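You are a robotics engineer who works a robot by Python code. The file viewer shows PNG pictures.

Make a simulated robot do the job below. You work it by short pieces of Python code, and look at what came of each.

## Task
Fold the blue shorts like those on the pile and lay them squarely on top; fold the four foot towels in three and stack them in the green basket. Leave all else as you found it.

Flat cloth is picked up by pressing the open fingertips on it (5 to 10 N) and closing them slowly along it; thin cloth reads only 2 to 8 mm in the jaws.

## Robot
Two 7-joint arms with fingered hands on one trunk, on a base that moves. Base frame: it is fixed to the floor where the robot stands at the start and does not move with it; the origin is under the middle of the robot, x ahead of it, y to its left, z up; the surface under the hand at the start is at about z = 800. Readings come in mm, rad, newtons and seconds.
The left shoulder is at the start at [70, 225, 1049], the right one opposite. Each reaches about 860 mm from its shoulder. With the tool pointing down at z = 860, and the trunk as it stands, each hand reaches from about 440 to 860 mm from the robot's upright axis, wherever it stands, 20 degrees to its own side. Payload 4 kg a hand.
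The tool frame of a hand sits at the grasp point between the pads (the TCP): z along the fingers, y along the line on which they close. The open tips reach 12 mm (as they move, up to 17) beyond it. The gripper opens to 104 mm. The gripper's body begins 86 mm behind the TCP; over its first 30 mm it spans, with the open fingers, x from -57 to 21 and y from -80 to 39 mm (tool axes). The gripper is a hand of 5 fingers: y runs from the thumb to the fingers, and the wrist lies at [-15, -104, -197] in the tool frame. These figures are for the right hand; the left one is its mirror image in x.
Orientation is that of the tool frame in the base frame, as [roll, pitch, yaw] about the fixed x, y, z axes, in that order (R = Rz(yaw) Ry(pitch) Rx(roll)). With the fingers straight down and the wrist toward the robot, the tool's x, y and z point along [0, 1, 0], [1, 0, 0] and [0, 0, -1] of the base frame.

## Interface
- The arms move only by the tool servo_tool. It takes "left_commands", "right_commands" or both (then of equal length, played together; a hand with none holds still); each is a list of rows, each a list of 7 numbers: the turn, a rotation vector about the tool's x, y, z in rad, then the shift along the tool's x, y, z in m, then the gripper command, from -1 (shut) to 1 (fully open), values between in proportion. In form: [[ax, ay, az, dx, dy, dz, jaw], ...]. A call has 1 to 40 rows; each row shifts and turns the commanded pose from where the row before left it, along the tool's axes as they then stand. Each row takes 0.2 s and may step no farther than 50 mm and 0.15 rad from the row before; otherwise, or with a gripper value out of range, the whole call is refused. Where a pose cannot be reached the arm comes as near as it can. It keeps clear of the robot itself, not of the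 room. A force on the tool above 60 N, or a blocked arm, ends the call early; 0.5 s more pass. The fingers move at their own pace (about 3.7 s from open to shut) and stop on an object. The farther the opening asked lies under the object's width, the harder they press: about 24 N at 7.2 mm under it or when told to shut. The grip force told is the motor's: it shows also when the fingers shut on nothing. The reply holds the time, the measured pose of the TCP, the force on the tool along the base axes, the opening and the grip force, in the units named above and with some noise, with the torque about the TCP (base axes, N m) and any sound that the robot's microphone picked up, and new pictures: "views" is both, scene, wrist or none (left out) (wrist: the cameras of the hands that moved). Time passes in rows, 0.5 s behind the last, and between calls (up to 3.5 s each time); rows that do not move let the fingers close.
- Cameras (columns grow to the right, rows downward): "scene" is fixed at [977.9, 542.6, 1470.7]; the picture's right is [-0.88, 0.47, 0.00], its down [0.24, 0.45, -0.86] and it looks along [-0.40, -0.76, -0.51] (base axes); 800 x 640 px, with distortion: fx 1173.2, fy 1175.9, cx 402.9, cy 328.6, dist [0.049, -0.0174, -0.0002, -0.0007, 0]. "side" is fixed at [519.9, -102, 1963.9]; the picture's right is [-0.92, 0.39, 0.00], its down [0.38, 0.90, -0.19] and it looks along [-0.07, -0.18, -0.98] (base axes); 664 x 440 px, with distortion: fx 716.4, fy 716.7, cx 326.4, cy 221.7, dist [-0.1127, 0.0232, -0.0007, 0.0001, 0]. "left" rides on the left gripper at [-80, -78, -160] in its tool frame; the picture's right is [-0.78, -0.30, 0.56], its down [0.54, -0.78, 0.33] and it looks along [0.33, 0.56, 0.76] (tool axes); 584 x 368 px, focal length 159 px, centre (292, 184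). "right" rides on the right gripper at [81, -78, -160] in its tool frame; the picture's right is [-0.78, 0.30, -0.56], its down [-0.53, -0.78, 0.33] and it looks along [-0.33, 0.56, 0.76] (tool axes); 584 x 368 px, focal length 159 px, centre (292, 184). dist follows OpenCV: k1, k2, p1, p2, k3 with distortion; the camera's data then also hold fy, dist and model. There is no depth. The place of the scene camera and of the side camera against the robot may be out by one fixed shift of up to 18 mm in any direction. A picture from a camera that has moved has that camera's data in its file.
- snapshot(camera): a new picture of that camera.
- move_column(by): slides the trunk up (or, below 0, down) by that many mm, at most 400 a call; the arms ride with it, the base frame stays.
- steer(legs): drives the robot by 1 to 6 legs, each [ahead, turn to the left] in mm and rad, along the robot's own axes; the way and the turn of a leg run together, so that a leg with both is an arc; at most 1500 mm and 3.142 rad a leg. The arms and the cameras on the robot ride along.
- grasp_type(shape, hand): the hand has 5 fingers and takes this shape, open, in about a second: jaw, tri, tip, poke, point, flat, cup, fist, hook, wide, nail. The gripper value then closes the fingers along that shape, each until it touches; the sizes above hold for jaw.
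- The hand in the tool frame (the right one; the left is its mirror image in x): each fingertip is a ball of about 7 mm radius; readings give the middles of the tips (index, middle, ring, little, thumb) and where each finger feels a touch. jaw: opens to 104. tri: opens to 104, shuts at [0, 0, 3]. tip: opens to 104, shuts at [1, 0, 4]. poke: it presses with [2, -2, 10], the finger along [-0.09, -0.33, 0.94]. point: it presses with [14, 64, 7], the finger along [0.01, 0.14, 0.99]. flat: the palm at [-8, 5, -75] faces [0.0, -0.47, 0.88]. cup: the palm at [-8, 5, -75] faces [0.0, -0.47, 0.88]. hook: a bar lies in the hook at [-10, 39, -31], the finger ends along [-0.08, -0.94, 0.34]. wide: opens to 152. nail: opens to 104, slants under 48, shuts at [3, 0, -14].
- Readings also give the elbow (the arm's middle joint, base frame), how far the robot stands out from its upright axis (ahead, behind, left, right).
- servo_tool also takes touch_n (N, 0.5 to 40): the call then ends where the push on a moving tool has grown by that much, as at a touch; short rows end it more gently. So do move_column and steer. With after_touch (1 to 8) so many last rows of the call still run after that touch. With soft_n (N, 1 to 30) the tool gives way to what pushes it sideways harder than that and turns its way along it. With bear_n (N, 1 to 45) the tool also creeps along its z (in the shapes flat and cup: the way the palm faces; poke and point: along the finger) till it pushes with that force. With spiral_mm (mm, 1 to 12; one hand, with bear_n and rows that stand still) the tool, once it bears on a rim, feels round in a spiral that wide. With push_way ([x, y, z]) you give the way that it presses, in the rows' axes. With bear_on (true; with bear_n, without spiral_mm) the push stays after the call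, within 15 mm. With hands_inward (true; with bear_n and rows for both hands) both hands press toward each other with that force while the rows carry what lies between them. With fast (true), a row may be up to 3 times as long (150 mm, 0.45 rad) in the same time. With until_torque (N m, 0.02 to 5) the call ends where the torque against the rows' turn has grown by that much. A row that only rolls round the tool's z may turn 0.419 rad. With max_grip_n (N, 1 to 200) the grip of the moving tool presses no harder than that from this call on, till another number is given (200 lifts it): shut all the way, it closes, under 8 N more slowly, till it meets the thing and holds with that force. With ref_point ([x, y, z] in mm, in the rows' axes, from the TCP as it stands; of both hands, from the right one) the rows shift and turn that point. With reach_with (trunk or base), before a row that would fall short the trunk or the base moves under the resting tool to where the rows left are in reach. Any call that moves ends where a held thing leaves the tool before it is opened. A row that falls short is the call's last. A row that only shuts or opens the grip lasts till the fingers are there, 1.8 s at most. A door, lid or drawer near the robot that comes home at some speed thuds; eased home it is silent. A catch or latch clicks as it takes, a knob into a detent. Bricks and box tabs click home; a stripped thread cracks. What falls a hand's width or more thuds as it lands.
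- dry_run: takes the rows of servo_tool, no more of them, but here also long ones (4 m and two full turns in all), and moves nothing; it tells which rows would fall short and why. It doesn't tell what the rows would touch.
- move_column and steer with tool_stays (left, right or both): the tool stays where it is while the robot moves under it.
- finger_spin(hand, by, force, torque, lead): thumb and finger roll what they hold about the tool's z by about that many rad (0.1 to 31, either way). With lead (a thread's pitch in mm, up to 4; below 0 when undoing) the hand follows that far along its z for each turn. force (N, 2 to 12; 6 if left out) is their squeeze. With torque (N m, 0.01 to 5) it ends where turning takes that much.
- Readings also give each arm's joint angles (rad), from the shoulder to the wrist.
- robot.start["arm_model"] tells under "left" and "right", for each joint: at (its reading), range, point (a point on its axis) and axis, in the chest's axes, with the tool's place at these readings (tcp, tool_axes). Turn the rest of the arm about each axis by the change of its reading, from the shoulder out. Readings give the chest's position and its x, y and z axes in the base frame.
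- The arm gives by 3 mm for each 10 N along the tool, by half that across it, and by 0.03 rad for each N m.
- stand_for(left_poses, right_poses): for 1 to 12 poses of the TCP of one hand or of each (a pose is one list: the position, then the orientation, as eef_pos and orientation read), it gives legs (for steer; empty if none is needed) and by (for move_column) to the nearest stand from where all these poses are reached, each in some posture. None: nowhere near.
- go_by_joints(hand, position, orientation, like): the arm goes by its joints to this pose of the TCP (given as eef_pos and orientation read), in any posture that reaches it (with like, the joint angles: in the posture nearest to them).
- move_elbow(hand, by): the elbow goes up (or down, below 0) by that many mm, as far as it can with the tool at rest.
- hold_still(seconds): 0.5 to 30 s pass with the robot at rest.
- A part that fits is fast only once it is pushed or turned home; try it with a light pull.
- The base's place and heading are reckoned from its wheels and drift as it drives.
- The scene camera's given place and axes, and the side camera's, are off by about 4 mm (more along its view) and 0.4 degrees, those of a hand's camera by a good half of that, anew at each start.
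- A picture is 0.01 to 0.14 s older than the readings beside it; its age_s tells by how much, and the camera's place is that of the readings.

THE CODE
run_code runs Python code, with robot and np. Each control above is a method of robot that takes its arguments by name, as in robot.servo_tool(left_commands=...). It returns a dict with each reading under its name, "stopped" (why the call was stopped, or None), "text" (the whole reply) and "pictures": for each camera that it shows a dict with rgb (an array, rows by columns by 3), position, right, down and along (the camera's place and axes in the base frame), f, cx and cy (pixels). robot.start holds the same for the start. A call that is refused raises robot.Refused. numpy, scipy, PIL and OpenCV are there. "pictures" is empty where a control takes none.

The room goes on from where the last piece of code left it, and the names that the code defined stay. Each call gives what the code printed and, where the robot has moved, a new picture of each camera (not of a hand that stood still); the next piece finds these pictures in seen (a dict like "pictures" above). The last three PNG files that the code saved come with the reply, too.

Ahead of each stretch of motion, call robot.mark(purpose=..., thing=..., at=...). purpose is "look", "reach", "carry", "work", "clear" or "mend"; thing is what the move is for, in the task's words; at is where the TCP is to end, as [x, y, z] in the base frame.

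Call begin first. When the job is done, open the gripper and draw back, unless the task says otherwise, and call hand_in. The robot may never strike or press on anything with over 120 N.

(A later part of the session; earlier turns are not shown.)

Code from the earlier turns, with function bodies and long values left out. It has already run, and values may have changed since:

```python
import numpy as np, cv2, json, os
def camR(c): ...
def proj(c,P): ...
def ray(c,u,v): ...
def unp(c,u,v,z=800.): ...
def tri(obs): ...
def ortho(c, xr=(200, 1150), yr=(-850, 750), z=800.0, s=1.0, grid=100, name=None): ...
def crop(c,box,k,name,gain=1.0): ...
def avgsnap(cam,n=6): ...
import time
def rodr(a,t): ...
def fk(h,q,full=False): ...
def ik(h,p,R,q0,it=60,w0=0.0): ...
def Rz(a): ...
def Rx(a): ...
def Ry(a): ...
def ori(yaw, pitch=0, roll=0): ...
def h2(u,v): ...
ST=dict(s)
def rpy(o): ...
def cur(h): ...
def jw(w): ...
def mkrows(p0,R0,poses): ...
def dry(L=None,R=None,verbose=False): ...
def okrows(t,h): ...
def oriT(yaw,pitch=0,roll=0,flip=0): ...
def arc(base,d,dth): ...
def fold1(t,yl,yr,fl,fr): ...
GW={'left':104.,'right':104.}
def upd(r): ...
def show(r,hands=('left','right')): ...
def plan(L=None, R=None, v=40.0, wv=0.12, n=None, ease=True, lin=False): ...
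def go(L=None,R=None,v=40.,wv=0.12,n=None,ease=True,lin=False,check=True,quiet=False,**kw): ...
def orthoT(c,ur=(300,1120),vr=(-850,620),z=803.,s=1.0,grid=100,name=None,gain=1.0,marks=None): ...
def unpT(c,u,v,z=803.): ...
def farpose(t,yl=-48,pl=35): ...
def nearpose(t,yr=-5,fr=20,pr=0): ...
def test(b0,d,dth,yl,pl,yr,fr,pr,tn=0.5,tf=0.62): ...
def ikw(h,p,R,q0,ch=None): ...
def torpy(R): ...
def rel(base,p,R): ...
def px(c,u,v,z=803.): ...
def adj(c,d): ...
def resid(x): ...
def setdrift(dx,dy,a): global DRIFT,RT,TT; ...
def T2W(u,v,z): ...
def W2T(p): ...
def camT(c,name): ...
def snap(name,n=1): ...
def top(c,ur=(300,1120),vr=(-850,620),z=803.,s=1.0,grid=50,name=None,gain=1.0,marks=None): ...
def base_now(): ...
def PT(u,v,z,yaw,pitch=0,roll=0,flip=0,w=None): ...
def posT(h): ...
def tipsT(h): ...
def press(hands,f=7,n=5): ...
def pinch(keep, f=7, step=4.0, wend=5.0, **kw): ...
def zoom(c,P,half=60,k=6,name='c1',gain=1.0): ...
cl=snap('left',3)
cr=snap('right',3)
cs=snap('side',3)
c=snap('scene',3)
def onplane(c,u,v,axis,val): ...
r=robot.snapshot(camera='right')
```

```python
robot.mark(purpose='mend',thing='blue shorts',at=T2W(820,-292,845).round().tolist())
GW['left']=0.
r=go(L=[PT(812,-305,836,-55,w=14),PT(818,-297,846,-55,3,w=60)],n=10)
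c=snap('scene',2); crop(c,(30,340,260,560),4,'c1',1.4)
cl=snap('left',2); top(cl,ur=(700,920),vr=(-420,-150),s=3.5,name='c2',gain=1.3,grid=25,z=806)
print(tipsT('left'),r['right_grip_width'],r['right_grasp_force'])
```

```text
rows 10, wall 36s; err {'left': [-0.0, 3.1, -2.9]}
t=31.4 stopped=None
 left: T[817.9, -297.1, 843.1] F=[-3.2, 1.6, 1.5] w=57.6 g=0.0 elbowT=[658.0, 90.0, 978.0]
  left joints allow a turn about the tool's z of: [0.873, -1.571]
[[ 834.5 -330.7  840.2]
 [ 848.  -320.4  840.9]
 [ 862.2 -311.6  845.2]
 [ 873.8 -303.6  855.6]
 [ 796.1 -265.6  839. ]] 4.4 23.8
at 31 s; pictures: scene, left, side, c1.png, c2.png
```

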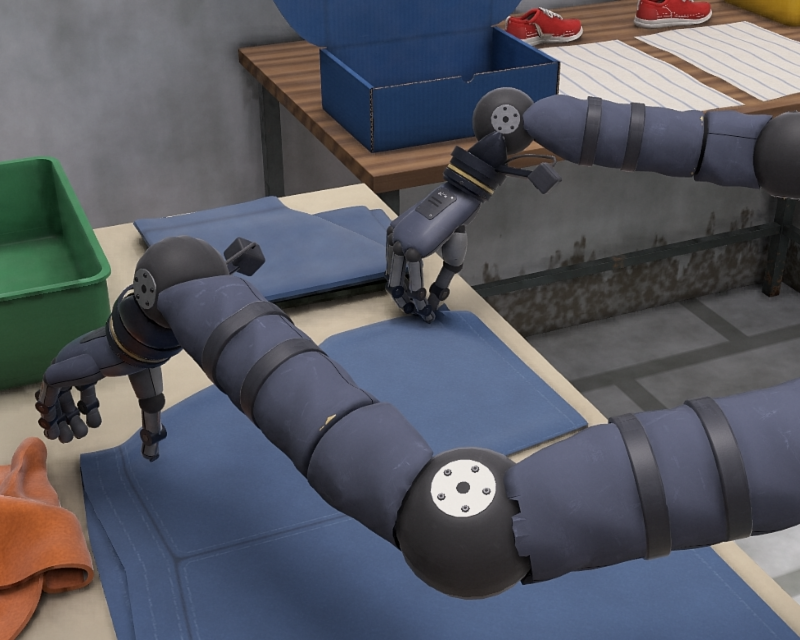

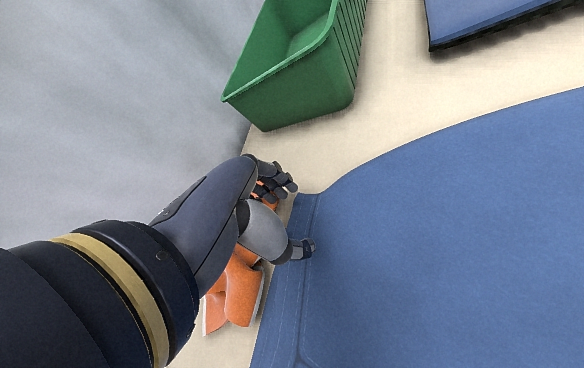

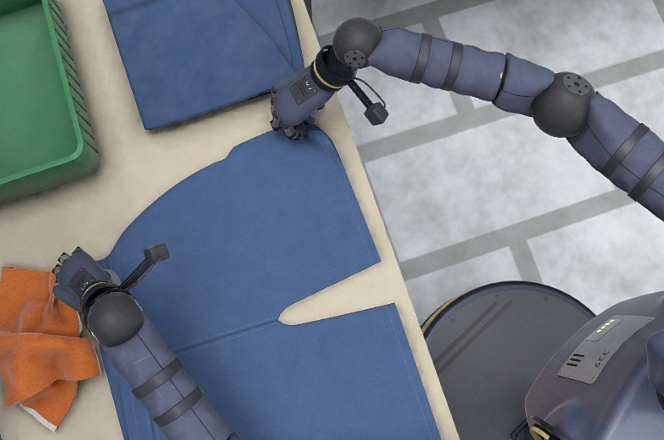

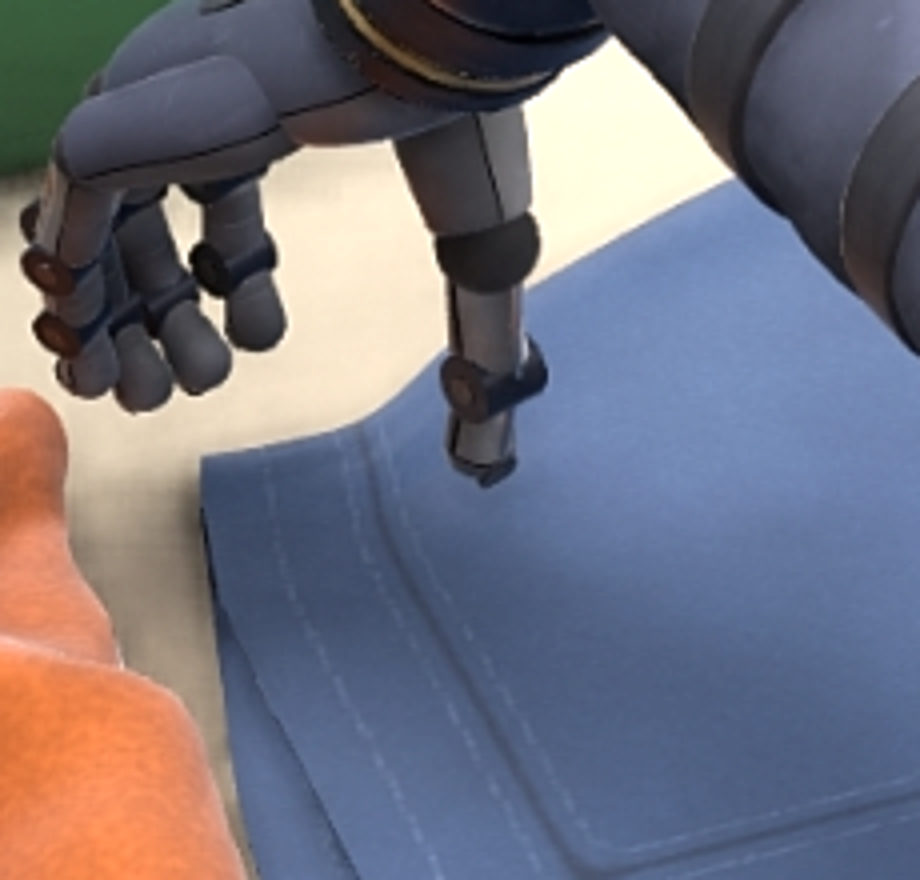

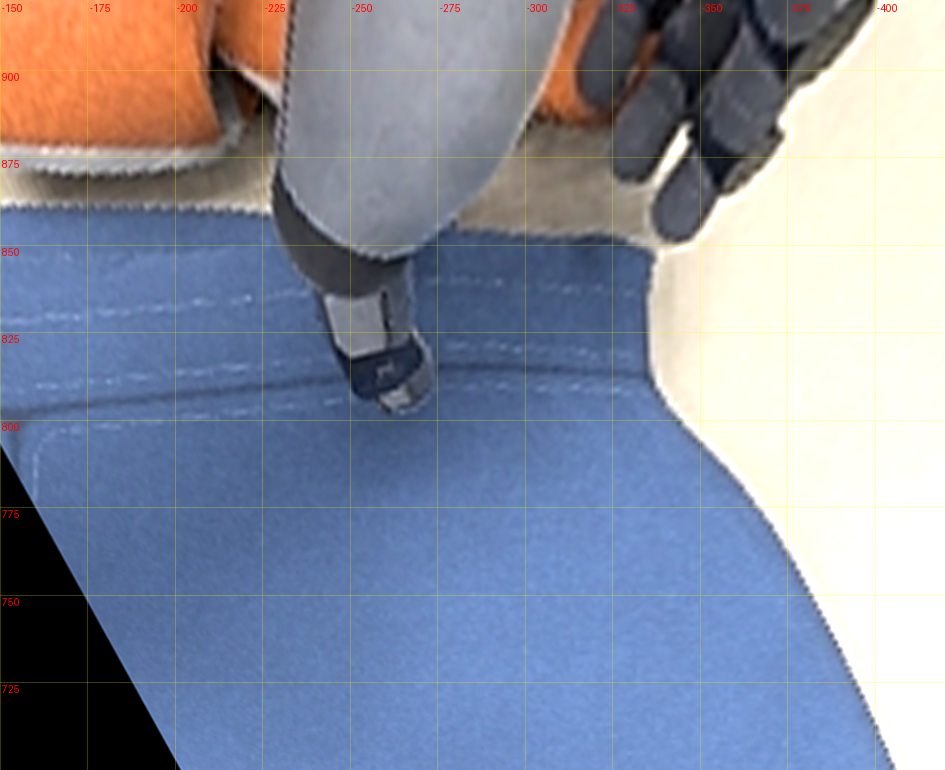

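```python
robot.mark(purpose='mend',thing='blue shorts',at=T2W(806,-286,814).round().tolist())
r=go(L=[PT(806,-286,817,-72,1.5,w=74)],n=6,check=False)
r=press(('left',),f=8,n=6); print(tipsT('left'))
rows=[[0,0,0,0,0,0,jw(w)] for w in np.linspace(74,34,11)[1:]]
t0=time.time(); r=upd(robot.servo_tool(left_commands=rows,bear_n=8)); GW['left']=34; show(r,('left',)); print(tipsT('left'),time.time()-t0)
c=snap('scene',1); crop(c,(30,340,260,560),4,'c1',1.4)
zoom(snap('left'),posT('left'),55,8,'c2',1.3)
```

```text
rows 6, wall 21s; err {'left': [0.3, 3.4, -0.2]}
t=32.8 stopped=None
 left: T[806.2, -285.7, 816.8] F=[-2.2, 1.9, 1.8] w=72.8 g=0.1 elbowT=[658.0, 103.0, 967.0]
  left joints allow a turn about the tool's z of: [0.698, -1.92]
t=34.5 stopped=None
 left: T[807.0, -286.0, 814.0] F=[-2.6, 1.2, 7.8] w=73.6 g=0.1 elbowT=[658.0, 102.0, 966.0]
  left_mean force: [-2.36, 1.62, 5.39]
  right_mean force: [-0.83, -0.7, 5.2]
  left joints allow a turn about the tool's z of: [0.698, -1.92]
[[ 815.3 -330.8  811.2]
 [ 831.5 -324.5  812.1]
 [ 847.4 -319.2  815.2]
 [ 862.6 -315.6  830.4]
 [ 792.6 -243.2  809.6]]
t=40.0 stopped=None
 left: T[806.5, -287.2, 811.7] F=[-1.7, 0.4, 6.7] w=24.8 g=5.7 elbowT=[658.0, 103.0, 964.0]
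  left_mean force: [-1.9, 0.45, 6.77]
  right_mean force: [-0.07, -0.17, 4.75]
  left joints allow a turn about the tool's z of: [0.698, -1.92]
[[ 805.8 -302.7  810.5]
 [ 822.4 -301.7  810. ]
 [ 838.6 -296.8  812.9]
 [ 852.9 -291.8  824. ]
 [ 803.5 -281.9  812.8]] 91.46153688430786
at 41 s; pictures: scene, left, side, c1.png, c2.png
```

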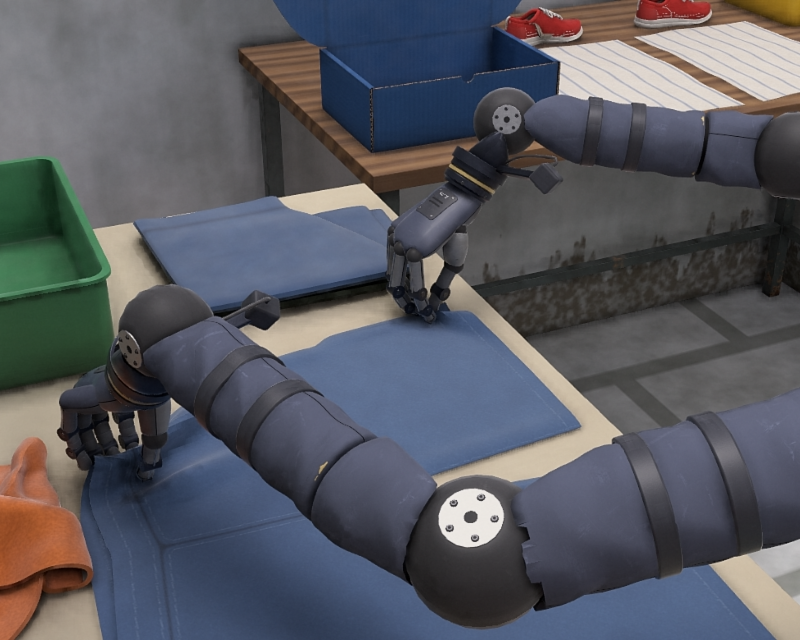

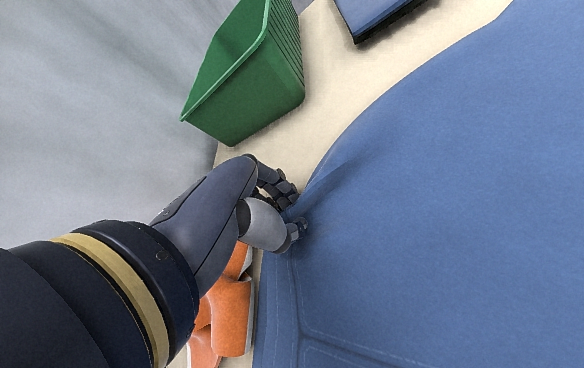

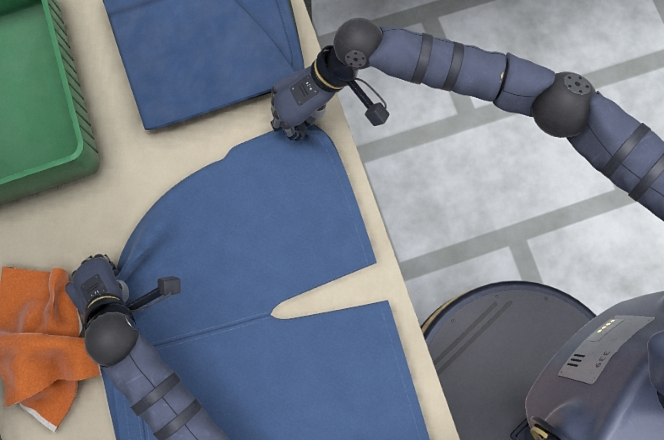

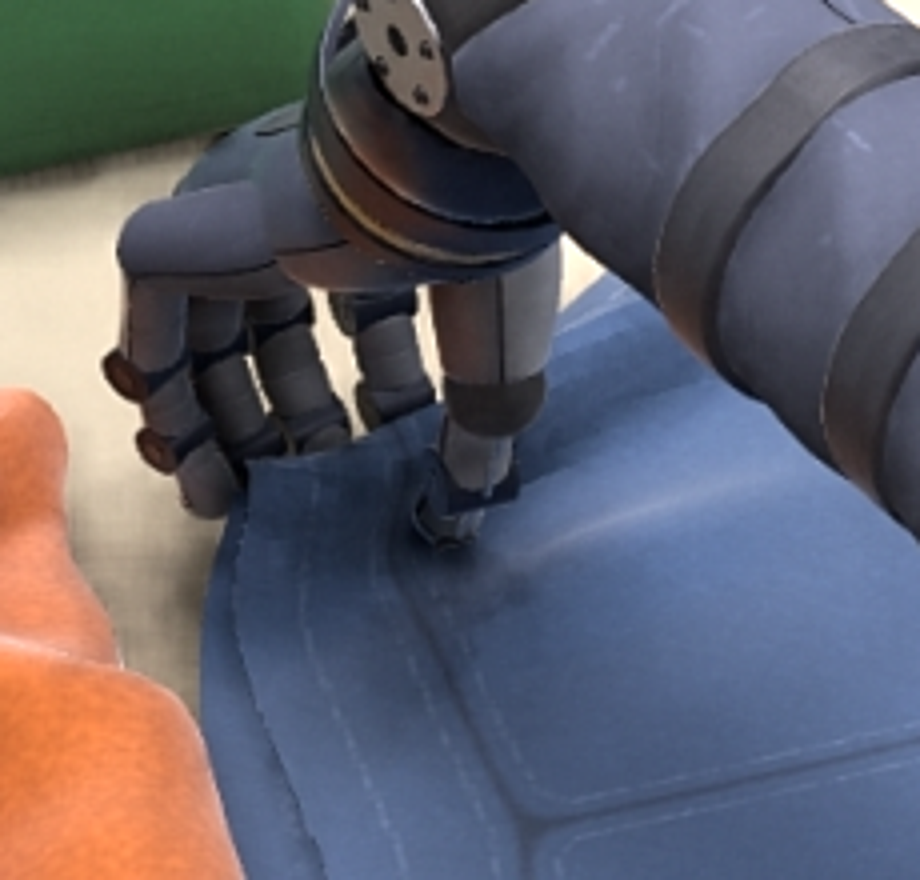

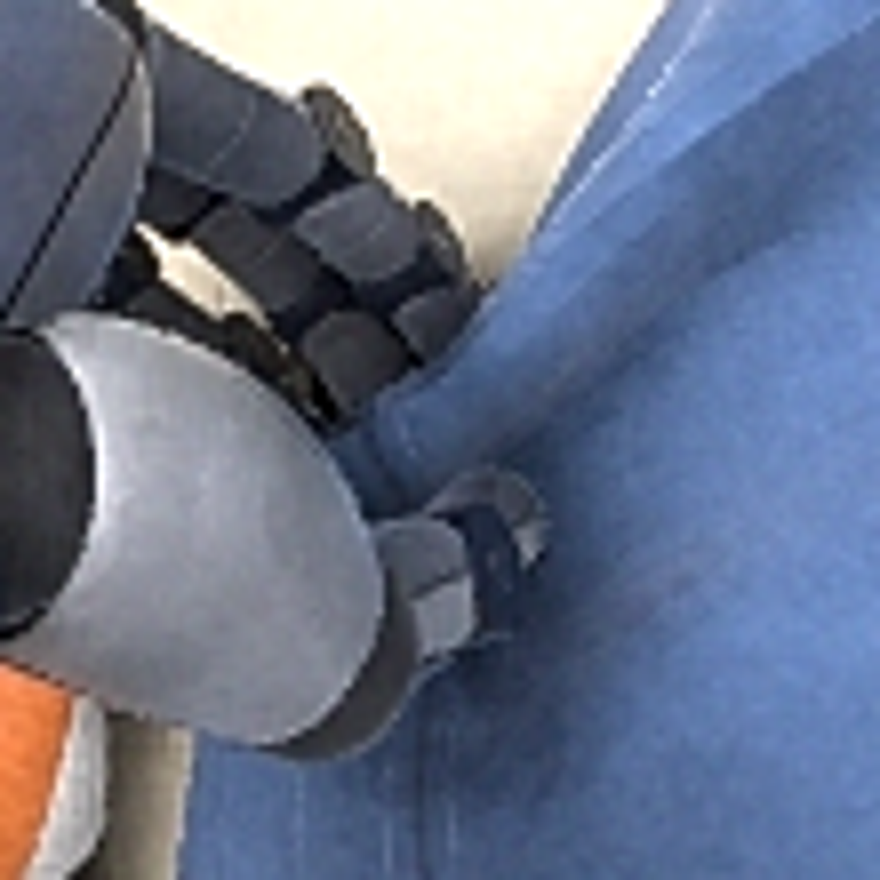

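```python
t0=time.time()
r=upd(robot.servo_tool(left_commands=[[0,0,0,0,0,0,-1]]*2,bear_n=5)); GW['left']=0; show(r); print(tipsT('left'),time.time()-t0)
if not r['stopped'] and r['left_grip_width']>1:
    robot.mark(purpose='work',thing='blue shorts',at=T2W(808,-284,850).round().tolist())
    r=go(L=[PT(808,-284,846,-70,3)],R=[PT(441,-438,856,8)],v=15,check=False)
c=snap('scene',1); zoom(c,posT('left'),90,5,'c1',1.3); zoom(c,posT('right'),90,5,'c2',1.3)
top(snap('side'),ur=(330,950),vr=(-560,120),s=1.5,name='c3',gain=1.2)
```

```text
t=41.8 stopped=None
 left: T[806.1, -286.9, 812.8] F=[-1.6, 1.4, 6.6] w=13.2 g=23.7 elbowT=[658.0, 103.0, 964.0]
 right: T[440.2, -441.4, 812.6] F=[-0.4, 0.1, 4.4] w=4.4 g=24.7 elbowT=[82.0, -295.0, 990.0]
  left_mean force: [-2.02, 1.16, 5.56]
  right_mean force: [-0.36, 0.18, 4.58]
  left joints allow a turn about the tool's z of: [0.698, -1.92]
[[ 805.3 -301.5  810.5]
 [ 821.1 -296.4  811.2]
 [ 835.8 -288.3  813.3]
 [ 850.5 -285.2  825.4]
 [ 804.4 -285.6  813.8]] 17.816823720932007
rows 5, wall 20s; err {'left': [0.6, 3.3, -3.8], 'right': [0.3, 2.6, -2.9]}
t=43.3 stopped=None
 left: T[808.5, -283.8, 842.2] F=[-1.8, 1.8, -0.1] w=6.8 g=24.0 elbowT=[662.0, 107.0, 974.0]
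 right: T[441.2, -438.5, 853.1] F=[-0.7, 0.7, -0.8] w=4.4 g=24.6 elbowT=[84.0, -297.0, 1012.0]
  left joints allow a turn about the tool's z of: [0.698, -1.92]
  right joints allow a turn about the tool's z of: [2.094, -0.175]
at 43 s; pictures: scene, right, left, side, c1.png, c2.png, c3.png
```

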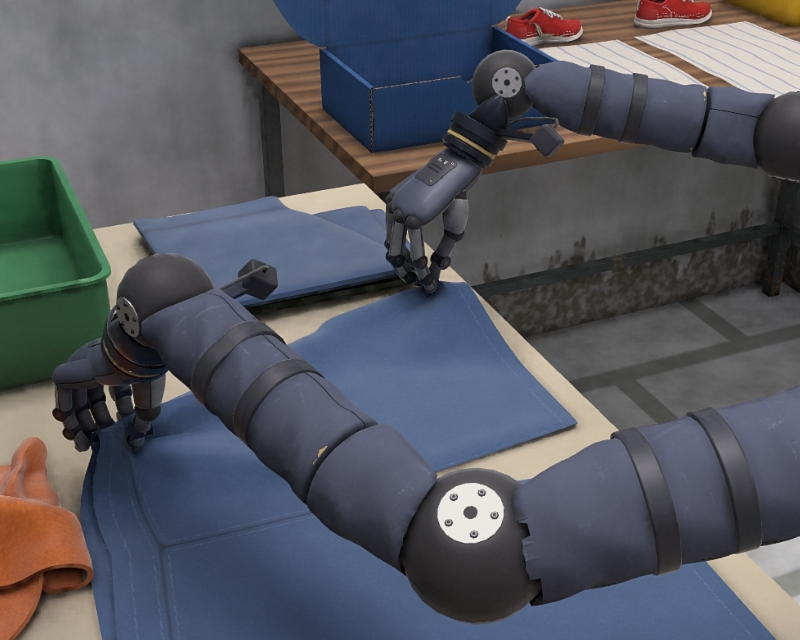

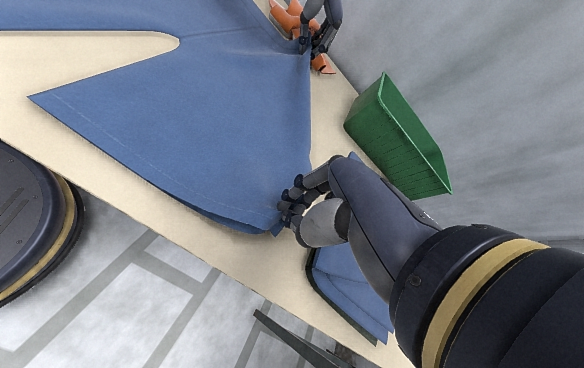

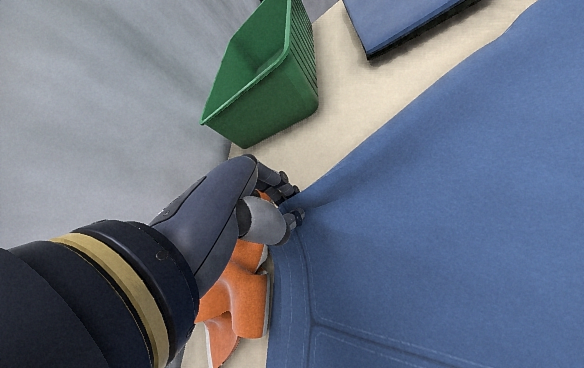

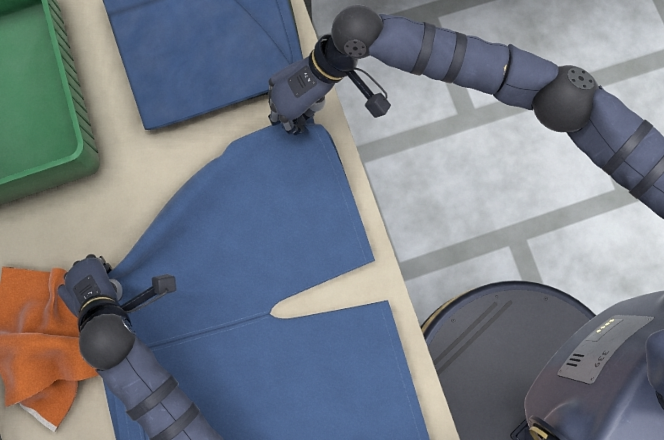

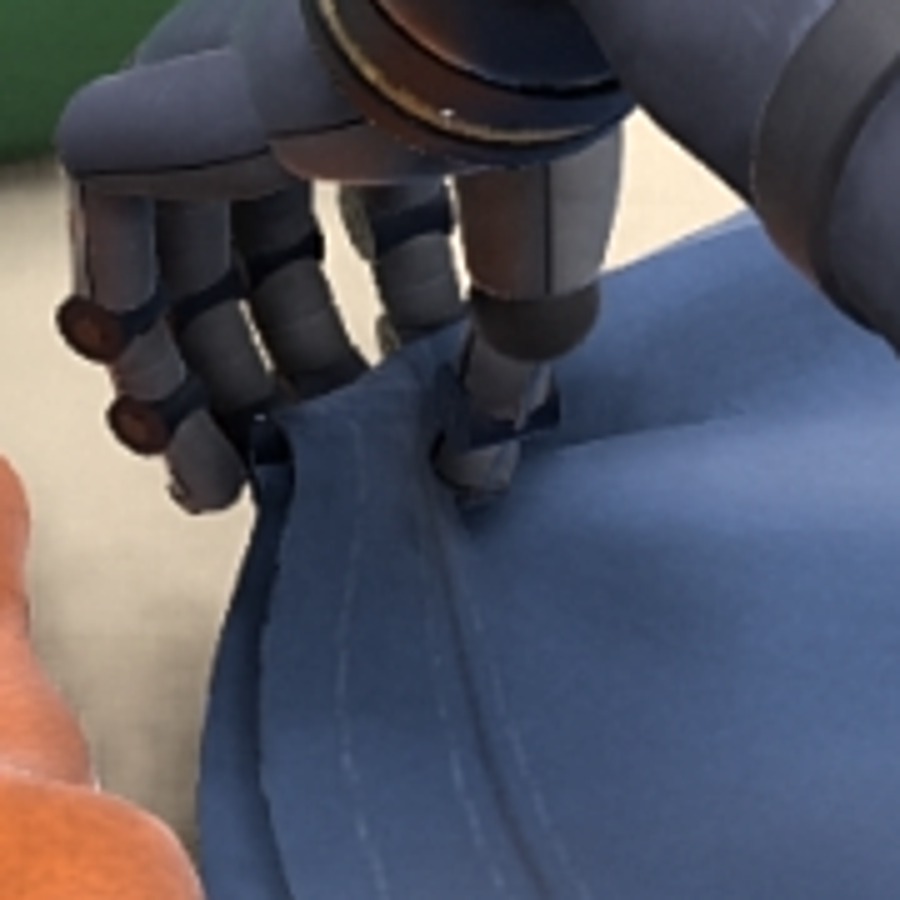

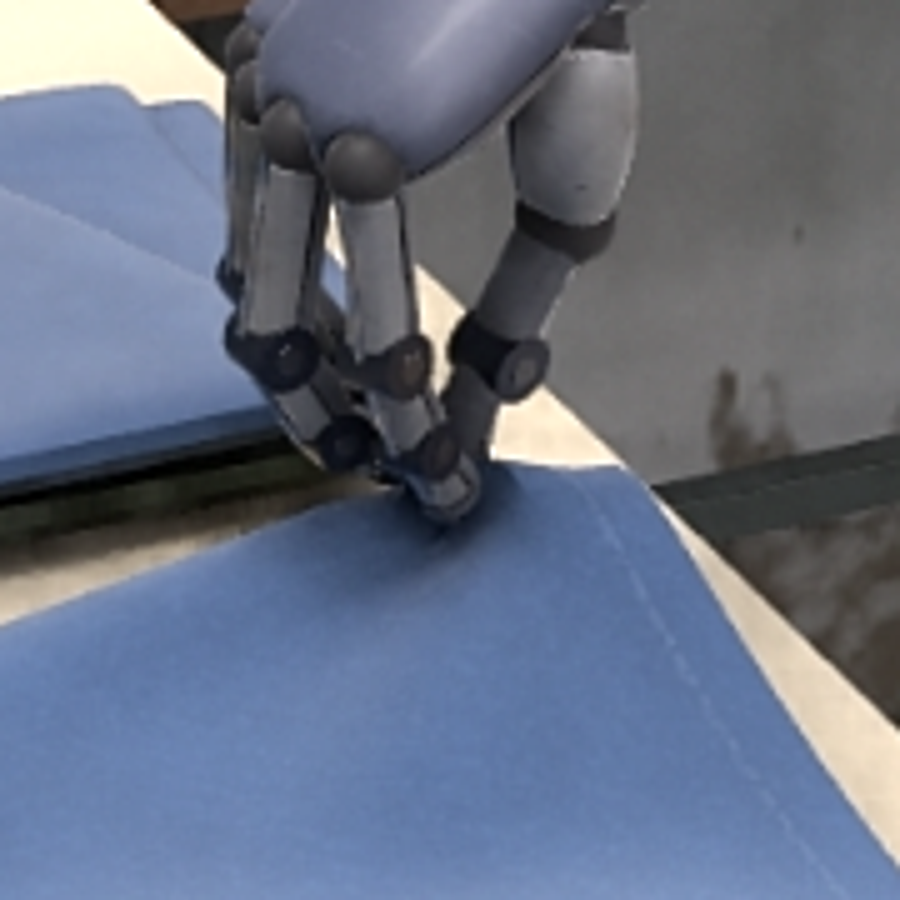

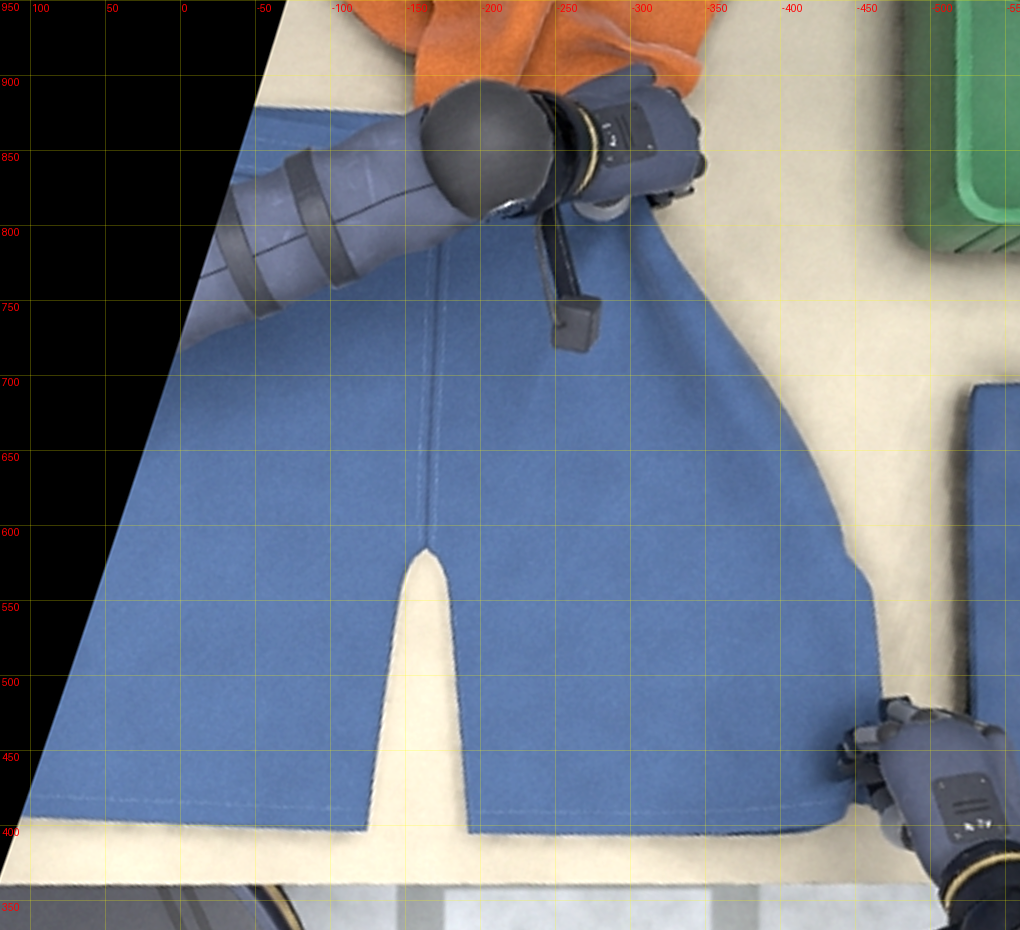

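```python
def ax1(s_,lat): return np.array([584,-164])+s_*np.array([0.9994,-0.035])+lat*np.array([0.035,0.9994])
def farpose(t,fl=45,y1=-70):
    a=np.pi*t; p=ax1(228-4*t,-113*np.cos(a))
    return T2W(p[0],p[1],815+8*t+92*np.sin(a)),oriT(-70+(y1+70)*t,2,flip=-fl*t)
def nearpose(t,fr=40,y1=8):
    a=np.pi*t; p=ax1(-133+3*t+6*np.sin(a),-(284+6*t)*np.cos(a))
    return T2W(p[0],p[1],815+10*t+250*np.sin(a)),oriT(8+(y1-8)*t,0,flip=-fr*t)
print(W2T(farpose(.09)[0]),W2T(nearpose(.05)[0]),W2T(farpose(1)[0]),W2T(nearpose(1)[0]))
for t in np.linspace(0,1,6): print(round(np.linalg.norm(farpose(t)[0]-nearpose(t)[0])),end=' ')
def test(d,dth,fl,fr,tn=0.5,tf=0.6,yl=-70,yr=8):
    b0=base_now(); b1=arc(b0,d,dth); L=[];R=[]
    seq=[(b0,tn/2,tf/2),(b0,tn,tf),(arc(b0,d/2,dth/2),tn,tf),(b1,tn,tf)]+[(b1,tn+(1-tn)*k,tf+(1-tf)*k) for k in (.33,.67,1)]
    for b,t1,t2 in seq:
        L.append((*rel(b,*farpose(t2,fl,yl)),0)); R.append((*rel(b,*nearpose(t1,fr,yr)),0))
    t=dry(L,R)
    print(d,dth,np.round(b1),fl,fr,tn,tf,'\n  ',' | '.join(l[:130] for l in t.split('\n')))
print()
test(-150,15,45,40); test(-170,15,45,35); test(-150,20,45,35); test(-190,15,45,40,0.55,0.7); test(-170,20,45,40,0.55,0.7);test(-130,18,45,30,0.55,0.65)
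```

```text
[ 807.70545447 -280.41547857  841.38718176] [ 442.33976079 -440.01441659  854.60861626] [811.8206 -58.9078 823.    ] [464.228 130.376 825.   ]
399 394 387 386 391 396 
-150 15 [ 35. 280. -51.] 45 40 0.5 0.6 
   right hand would fall short: row 7 (row 7: the arm would meet the robot's body; short by 79.0 mm and 0.07 rad; no clear posture re
-170 15 [ 24. 297. -51.] 45 35 0.5 0.6 
   right hand would fall short: row 7 (row 7: the arm would meet the robot's body; short by 11.0 mm and 0.0 rad; no clear posture rea
-150 20 [ 29. 276. -46.] 45 35 0.5 0.6 
   every row is in reach
-190 15 [ 14. 314. -51.] 45 40 0.55 0.7 
   right hand would fall short: row 7 (row 7: the arm would meet the robot's body; short by 24.0 mm and 0.017 rad; no clear posture r
-170 20 [ 18. 293. -46.] 45 40 0.55 0.7 
   every row is in reach
-130 18 [ 42. 261. -48.] 45 30 0.55 0.65 
   every row is in reach
at 43 s; pictures: scene, side
```

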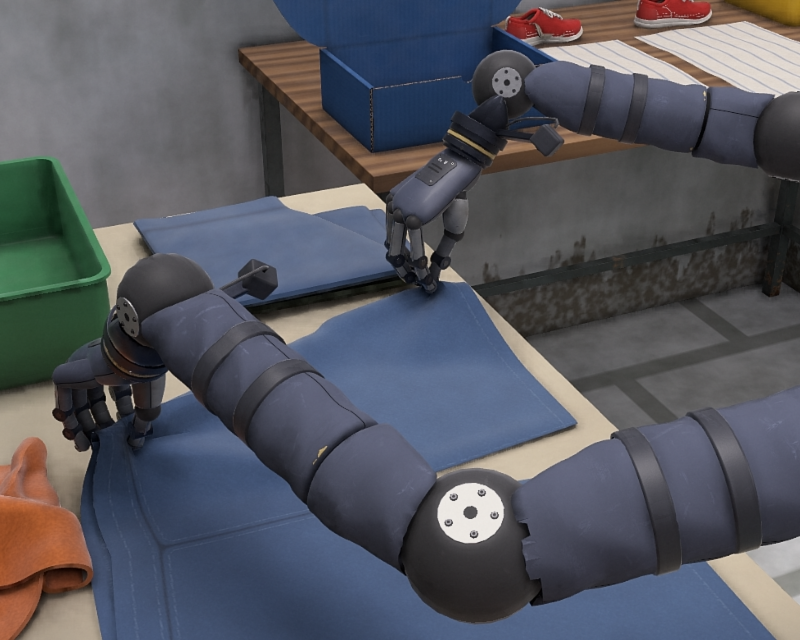

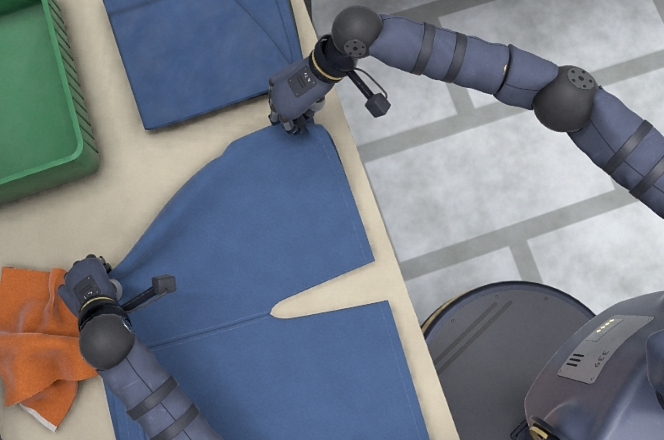

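```python
FL,FR=40,35
robot.mark(purpose='work',thing='blue shorts',at=nearpose(1)[0].round().tolist())
ks=np.linspace(0,1,6)[1:]
r=go(L=[(*farpose(0.09+k*(0.6-0.09),FL),0) for k in ks],R=[(*nearpose(0.05+k*(0.52-0.05),FR),0) for k in ks],v=30)
if not r['stopped']:
    t0=time.time(); r=upd(robot.steer(legs=[[-160,np.radians(20)]],tool_stays='both')); show(r); print(base_now(),time.time()-t0)
```

```text
rows 16, wall 54s; err {'left': [0.6, 3.2, -0.3], 'right': [-0.5, 3.2, -1.3]}
t=47.0 stopped=None
 left: T[811.2, -136.9, 907.0] F=[-1.7, 2.1, 1.0] w=6.0 g=23.7 elbowT=[647.0, 318.0, 1066.0]
 right: T[458.6, -141.5, 1068.4] F=[-1.1, 0.1, -1.0] w=0.4 g=23.7 elbowT=[91.0, -251.0, 1198.0]
  left joints allow a turn about the tool's z of: [0.0, 0.0]
  right joints allow a turn about the tool's z of: [1.047, -1.222]
t=50.7 stopped=None
 left: T[815.4, -134.8, 907.0] F=[-2.0, 2.2, 0.2] w=6.0 g=23.8 elbowT=[566.0, 252.0, 988.0]
 right: T[463.4, -141.3, 1068.3] F=[-0.2, 0.7, -0.5] w=0.4 g=24.3 elbowT=[80.0, -198.0, 1170.0]
  cut short: leg 1
(np.float64(42.8), np.float64(263.5), np.float64(-48.61)) 58.69394588470459
at 51 s; pictures: scene, right, left, side
```

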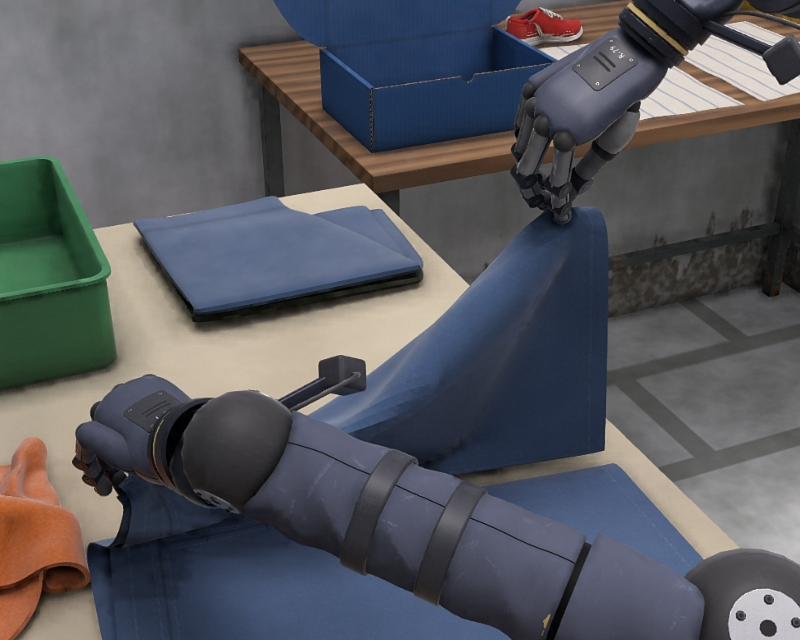

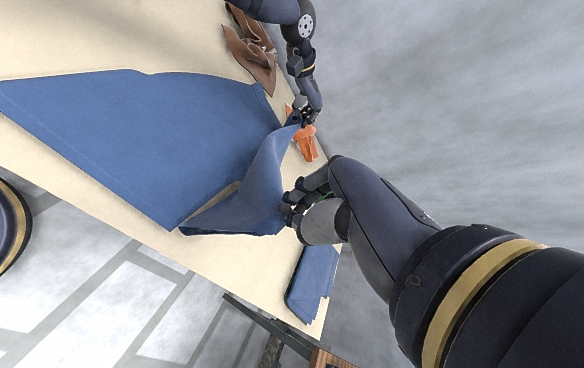

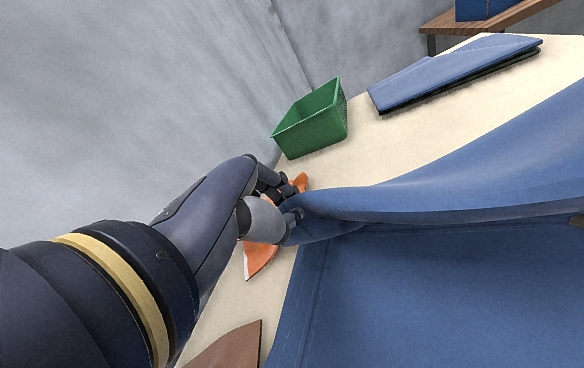

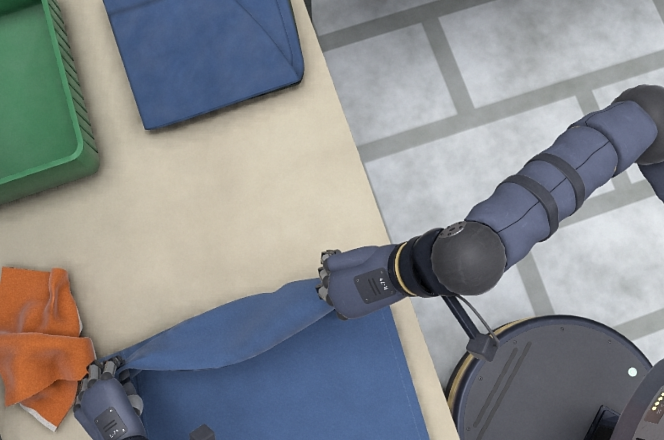

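```python
cr=snap('right',2); top(cr,ur=(330,1000),vr=(-300,300),s=1.5,name='c1',z=805)
for FR2 in (35,30,25):
    ks=np.linspace(0,1,6)[1:]
    print(FR2,dry(L=[(*farpose(0.6+k*0.4,FL),0) for k in ks],R=[(*nearpose(0.52+k*0.48,FR2),0) for k in ks])[:300])
top(snap('side'),ur=(330,950),vr=(-400,120),s=1.5,name='c2',gain=1.2)
```

```text
35 right hand would fall short: row 5 (row 5: the arm would meet the robot's body; short by 56.0 mm and 0.052 rad; no clear posture reaches the last pose from here; it does with the base -100.0 mm ahead and 0.0 to the left; it does with the tool turned by [0.262, 0.0, -0.017] rad about the base axes; w
30 every row is in reach
25 every row is in reach
at 52 s; pictures: scene, side, c1.png, c2.png
```

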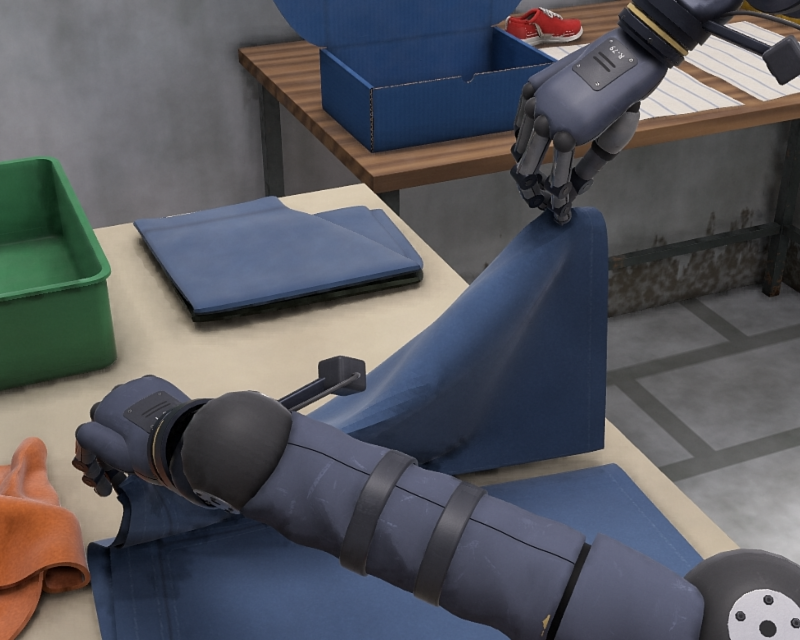

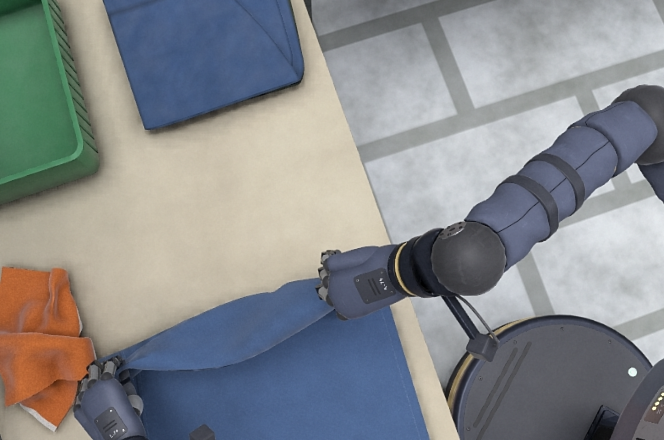

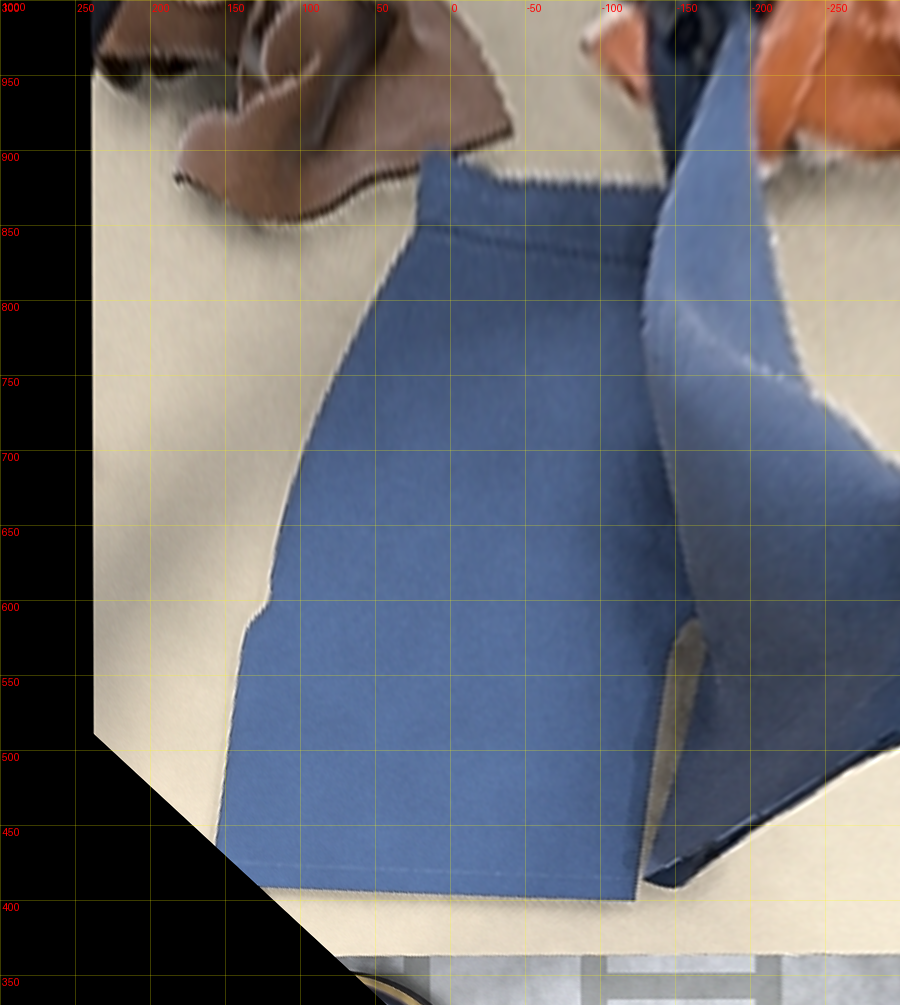

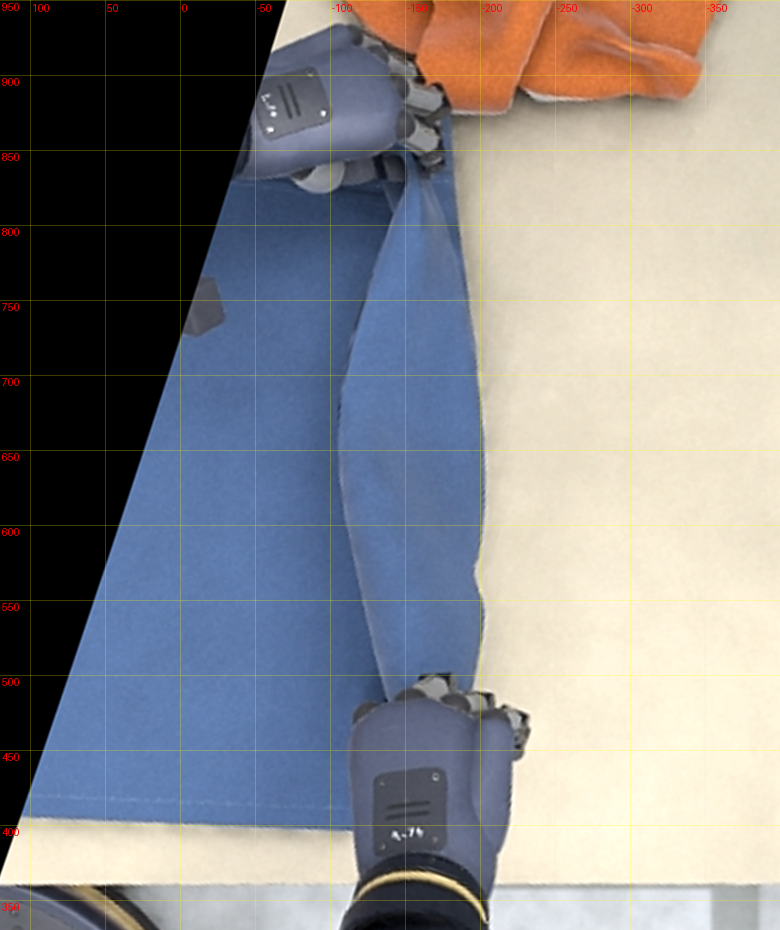

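```python
FR=28
ks=np.linspace(0,1,6)[1:]
r=go(L=[(*farpose(0.6+k*0.4,FL),0) for k in ks],R=[(*nearpose(0.52+k*0.48,FR),0) for k in ks],v=28)
top(snap('right',2),ur=(330,800),vr=(-250,250),s=2,name='c1',z=808)
top(snap('left',2),ur=(400,950),vr=(-250,250),s=2,name='c2',z=808)
```

```text
rows 17, wall 64s; err {'left': [0.1, 3.5, 0.6], 'right': [0.3, 3.5, 0.8]}
t=56.1 stopped=None
 left: T[811.8, -58.5, 823.6] F=[-2.6, 2.0, 2.4] w=6.0 g=23.7 elbowT=[548.0, 347.0, 885.0]
 right: T[464.5, 130.8, 825.8] F=[-1.0, 1.6, 1.2] w=0.4 g=24.1 elbowT=[219.0, -79.0, 1031.0]
  left joints allow a turn about the tool's z of: [0.524, -0.175]
  right joints allow a turn about the tool's z of: [0.0, -1.222]
at 56 s; pictures: scene, right, left, side, c1.png, c2.png
```

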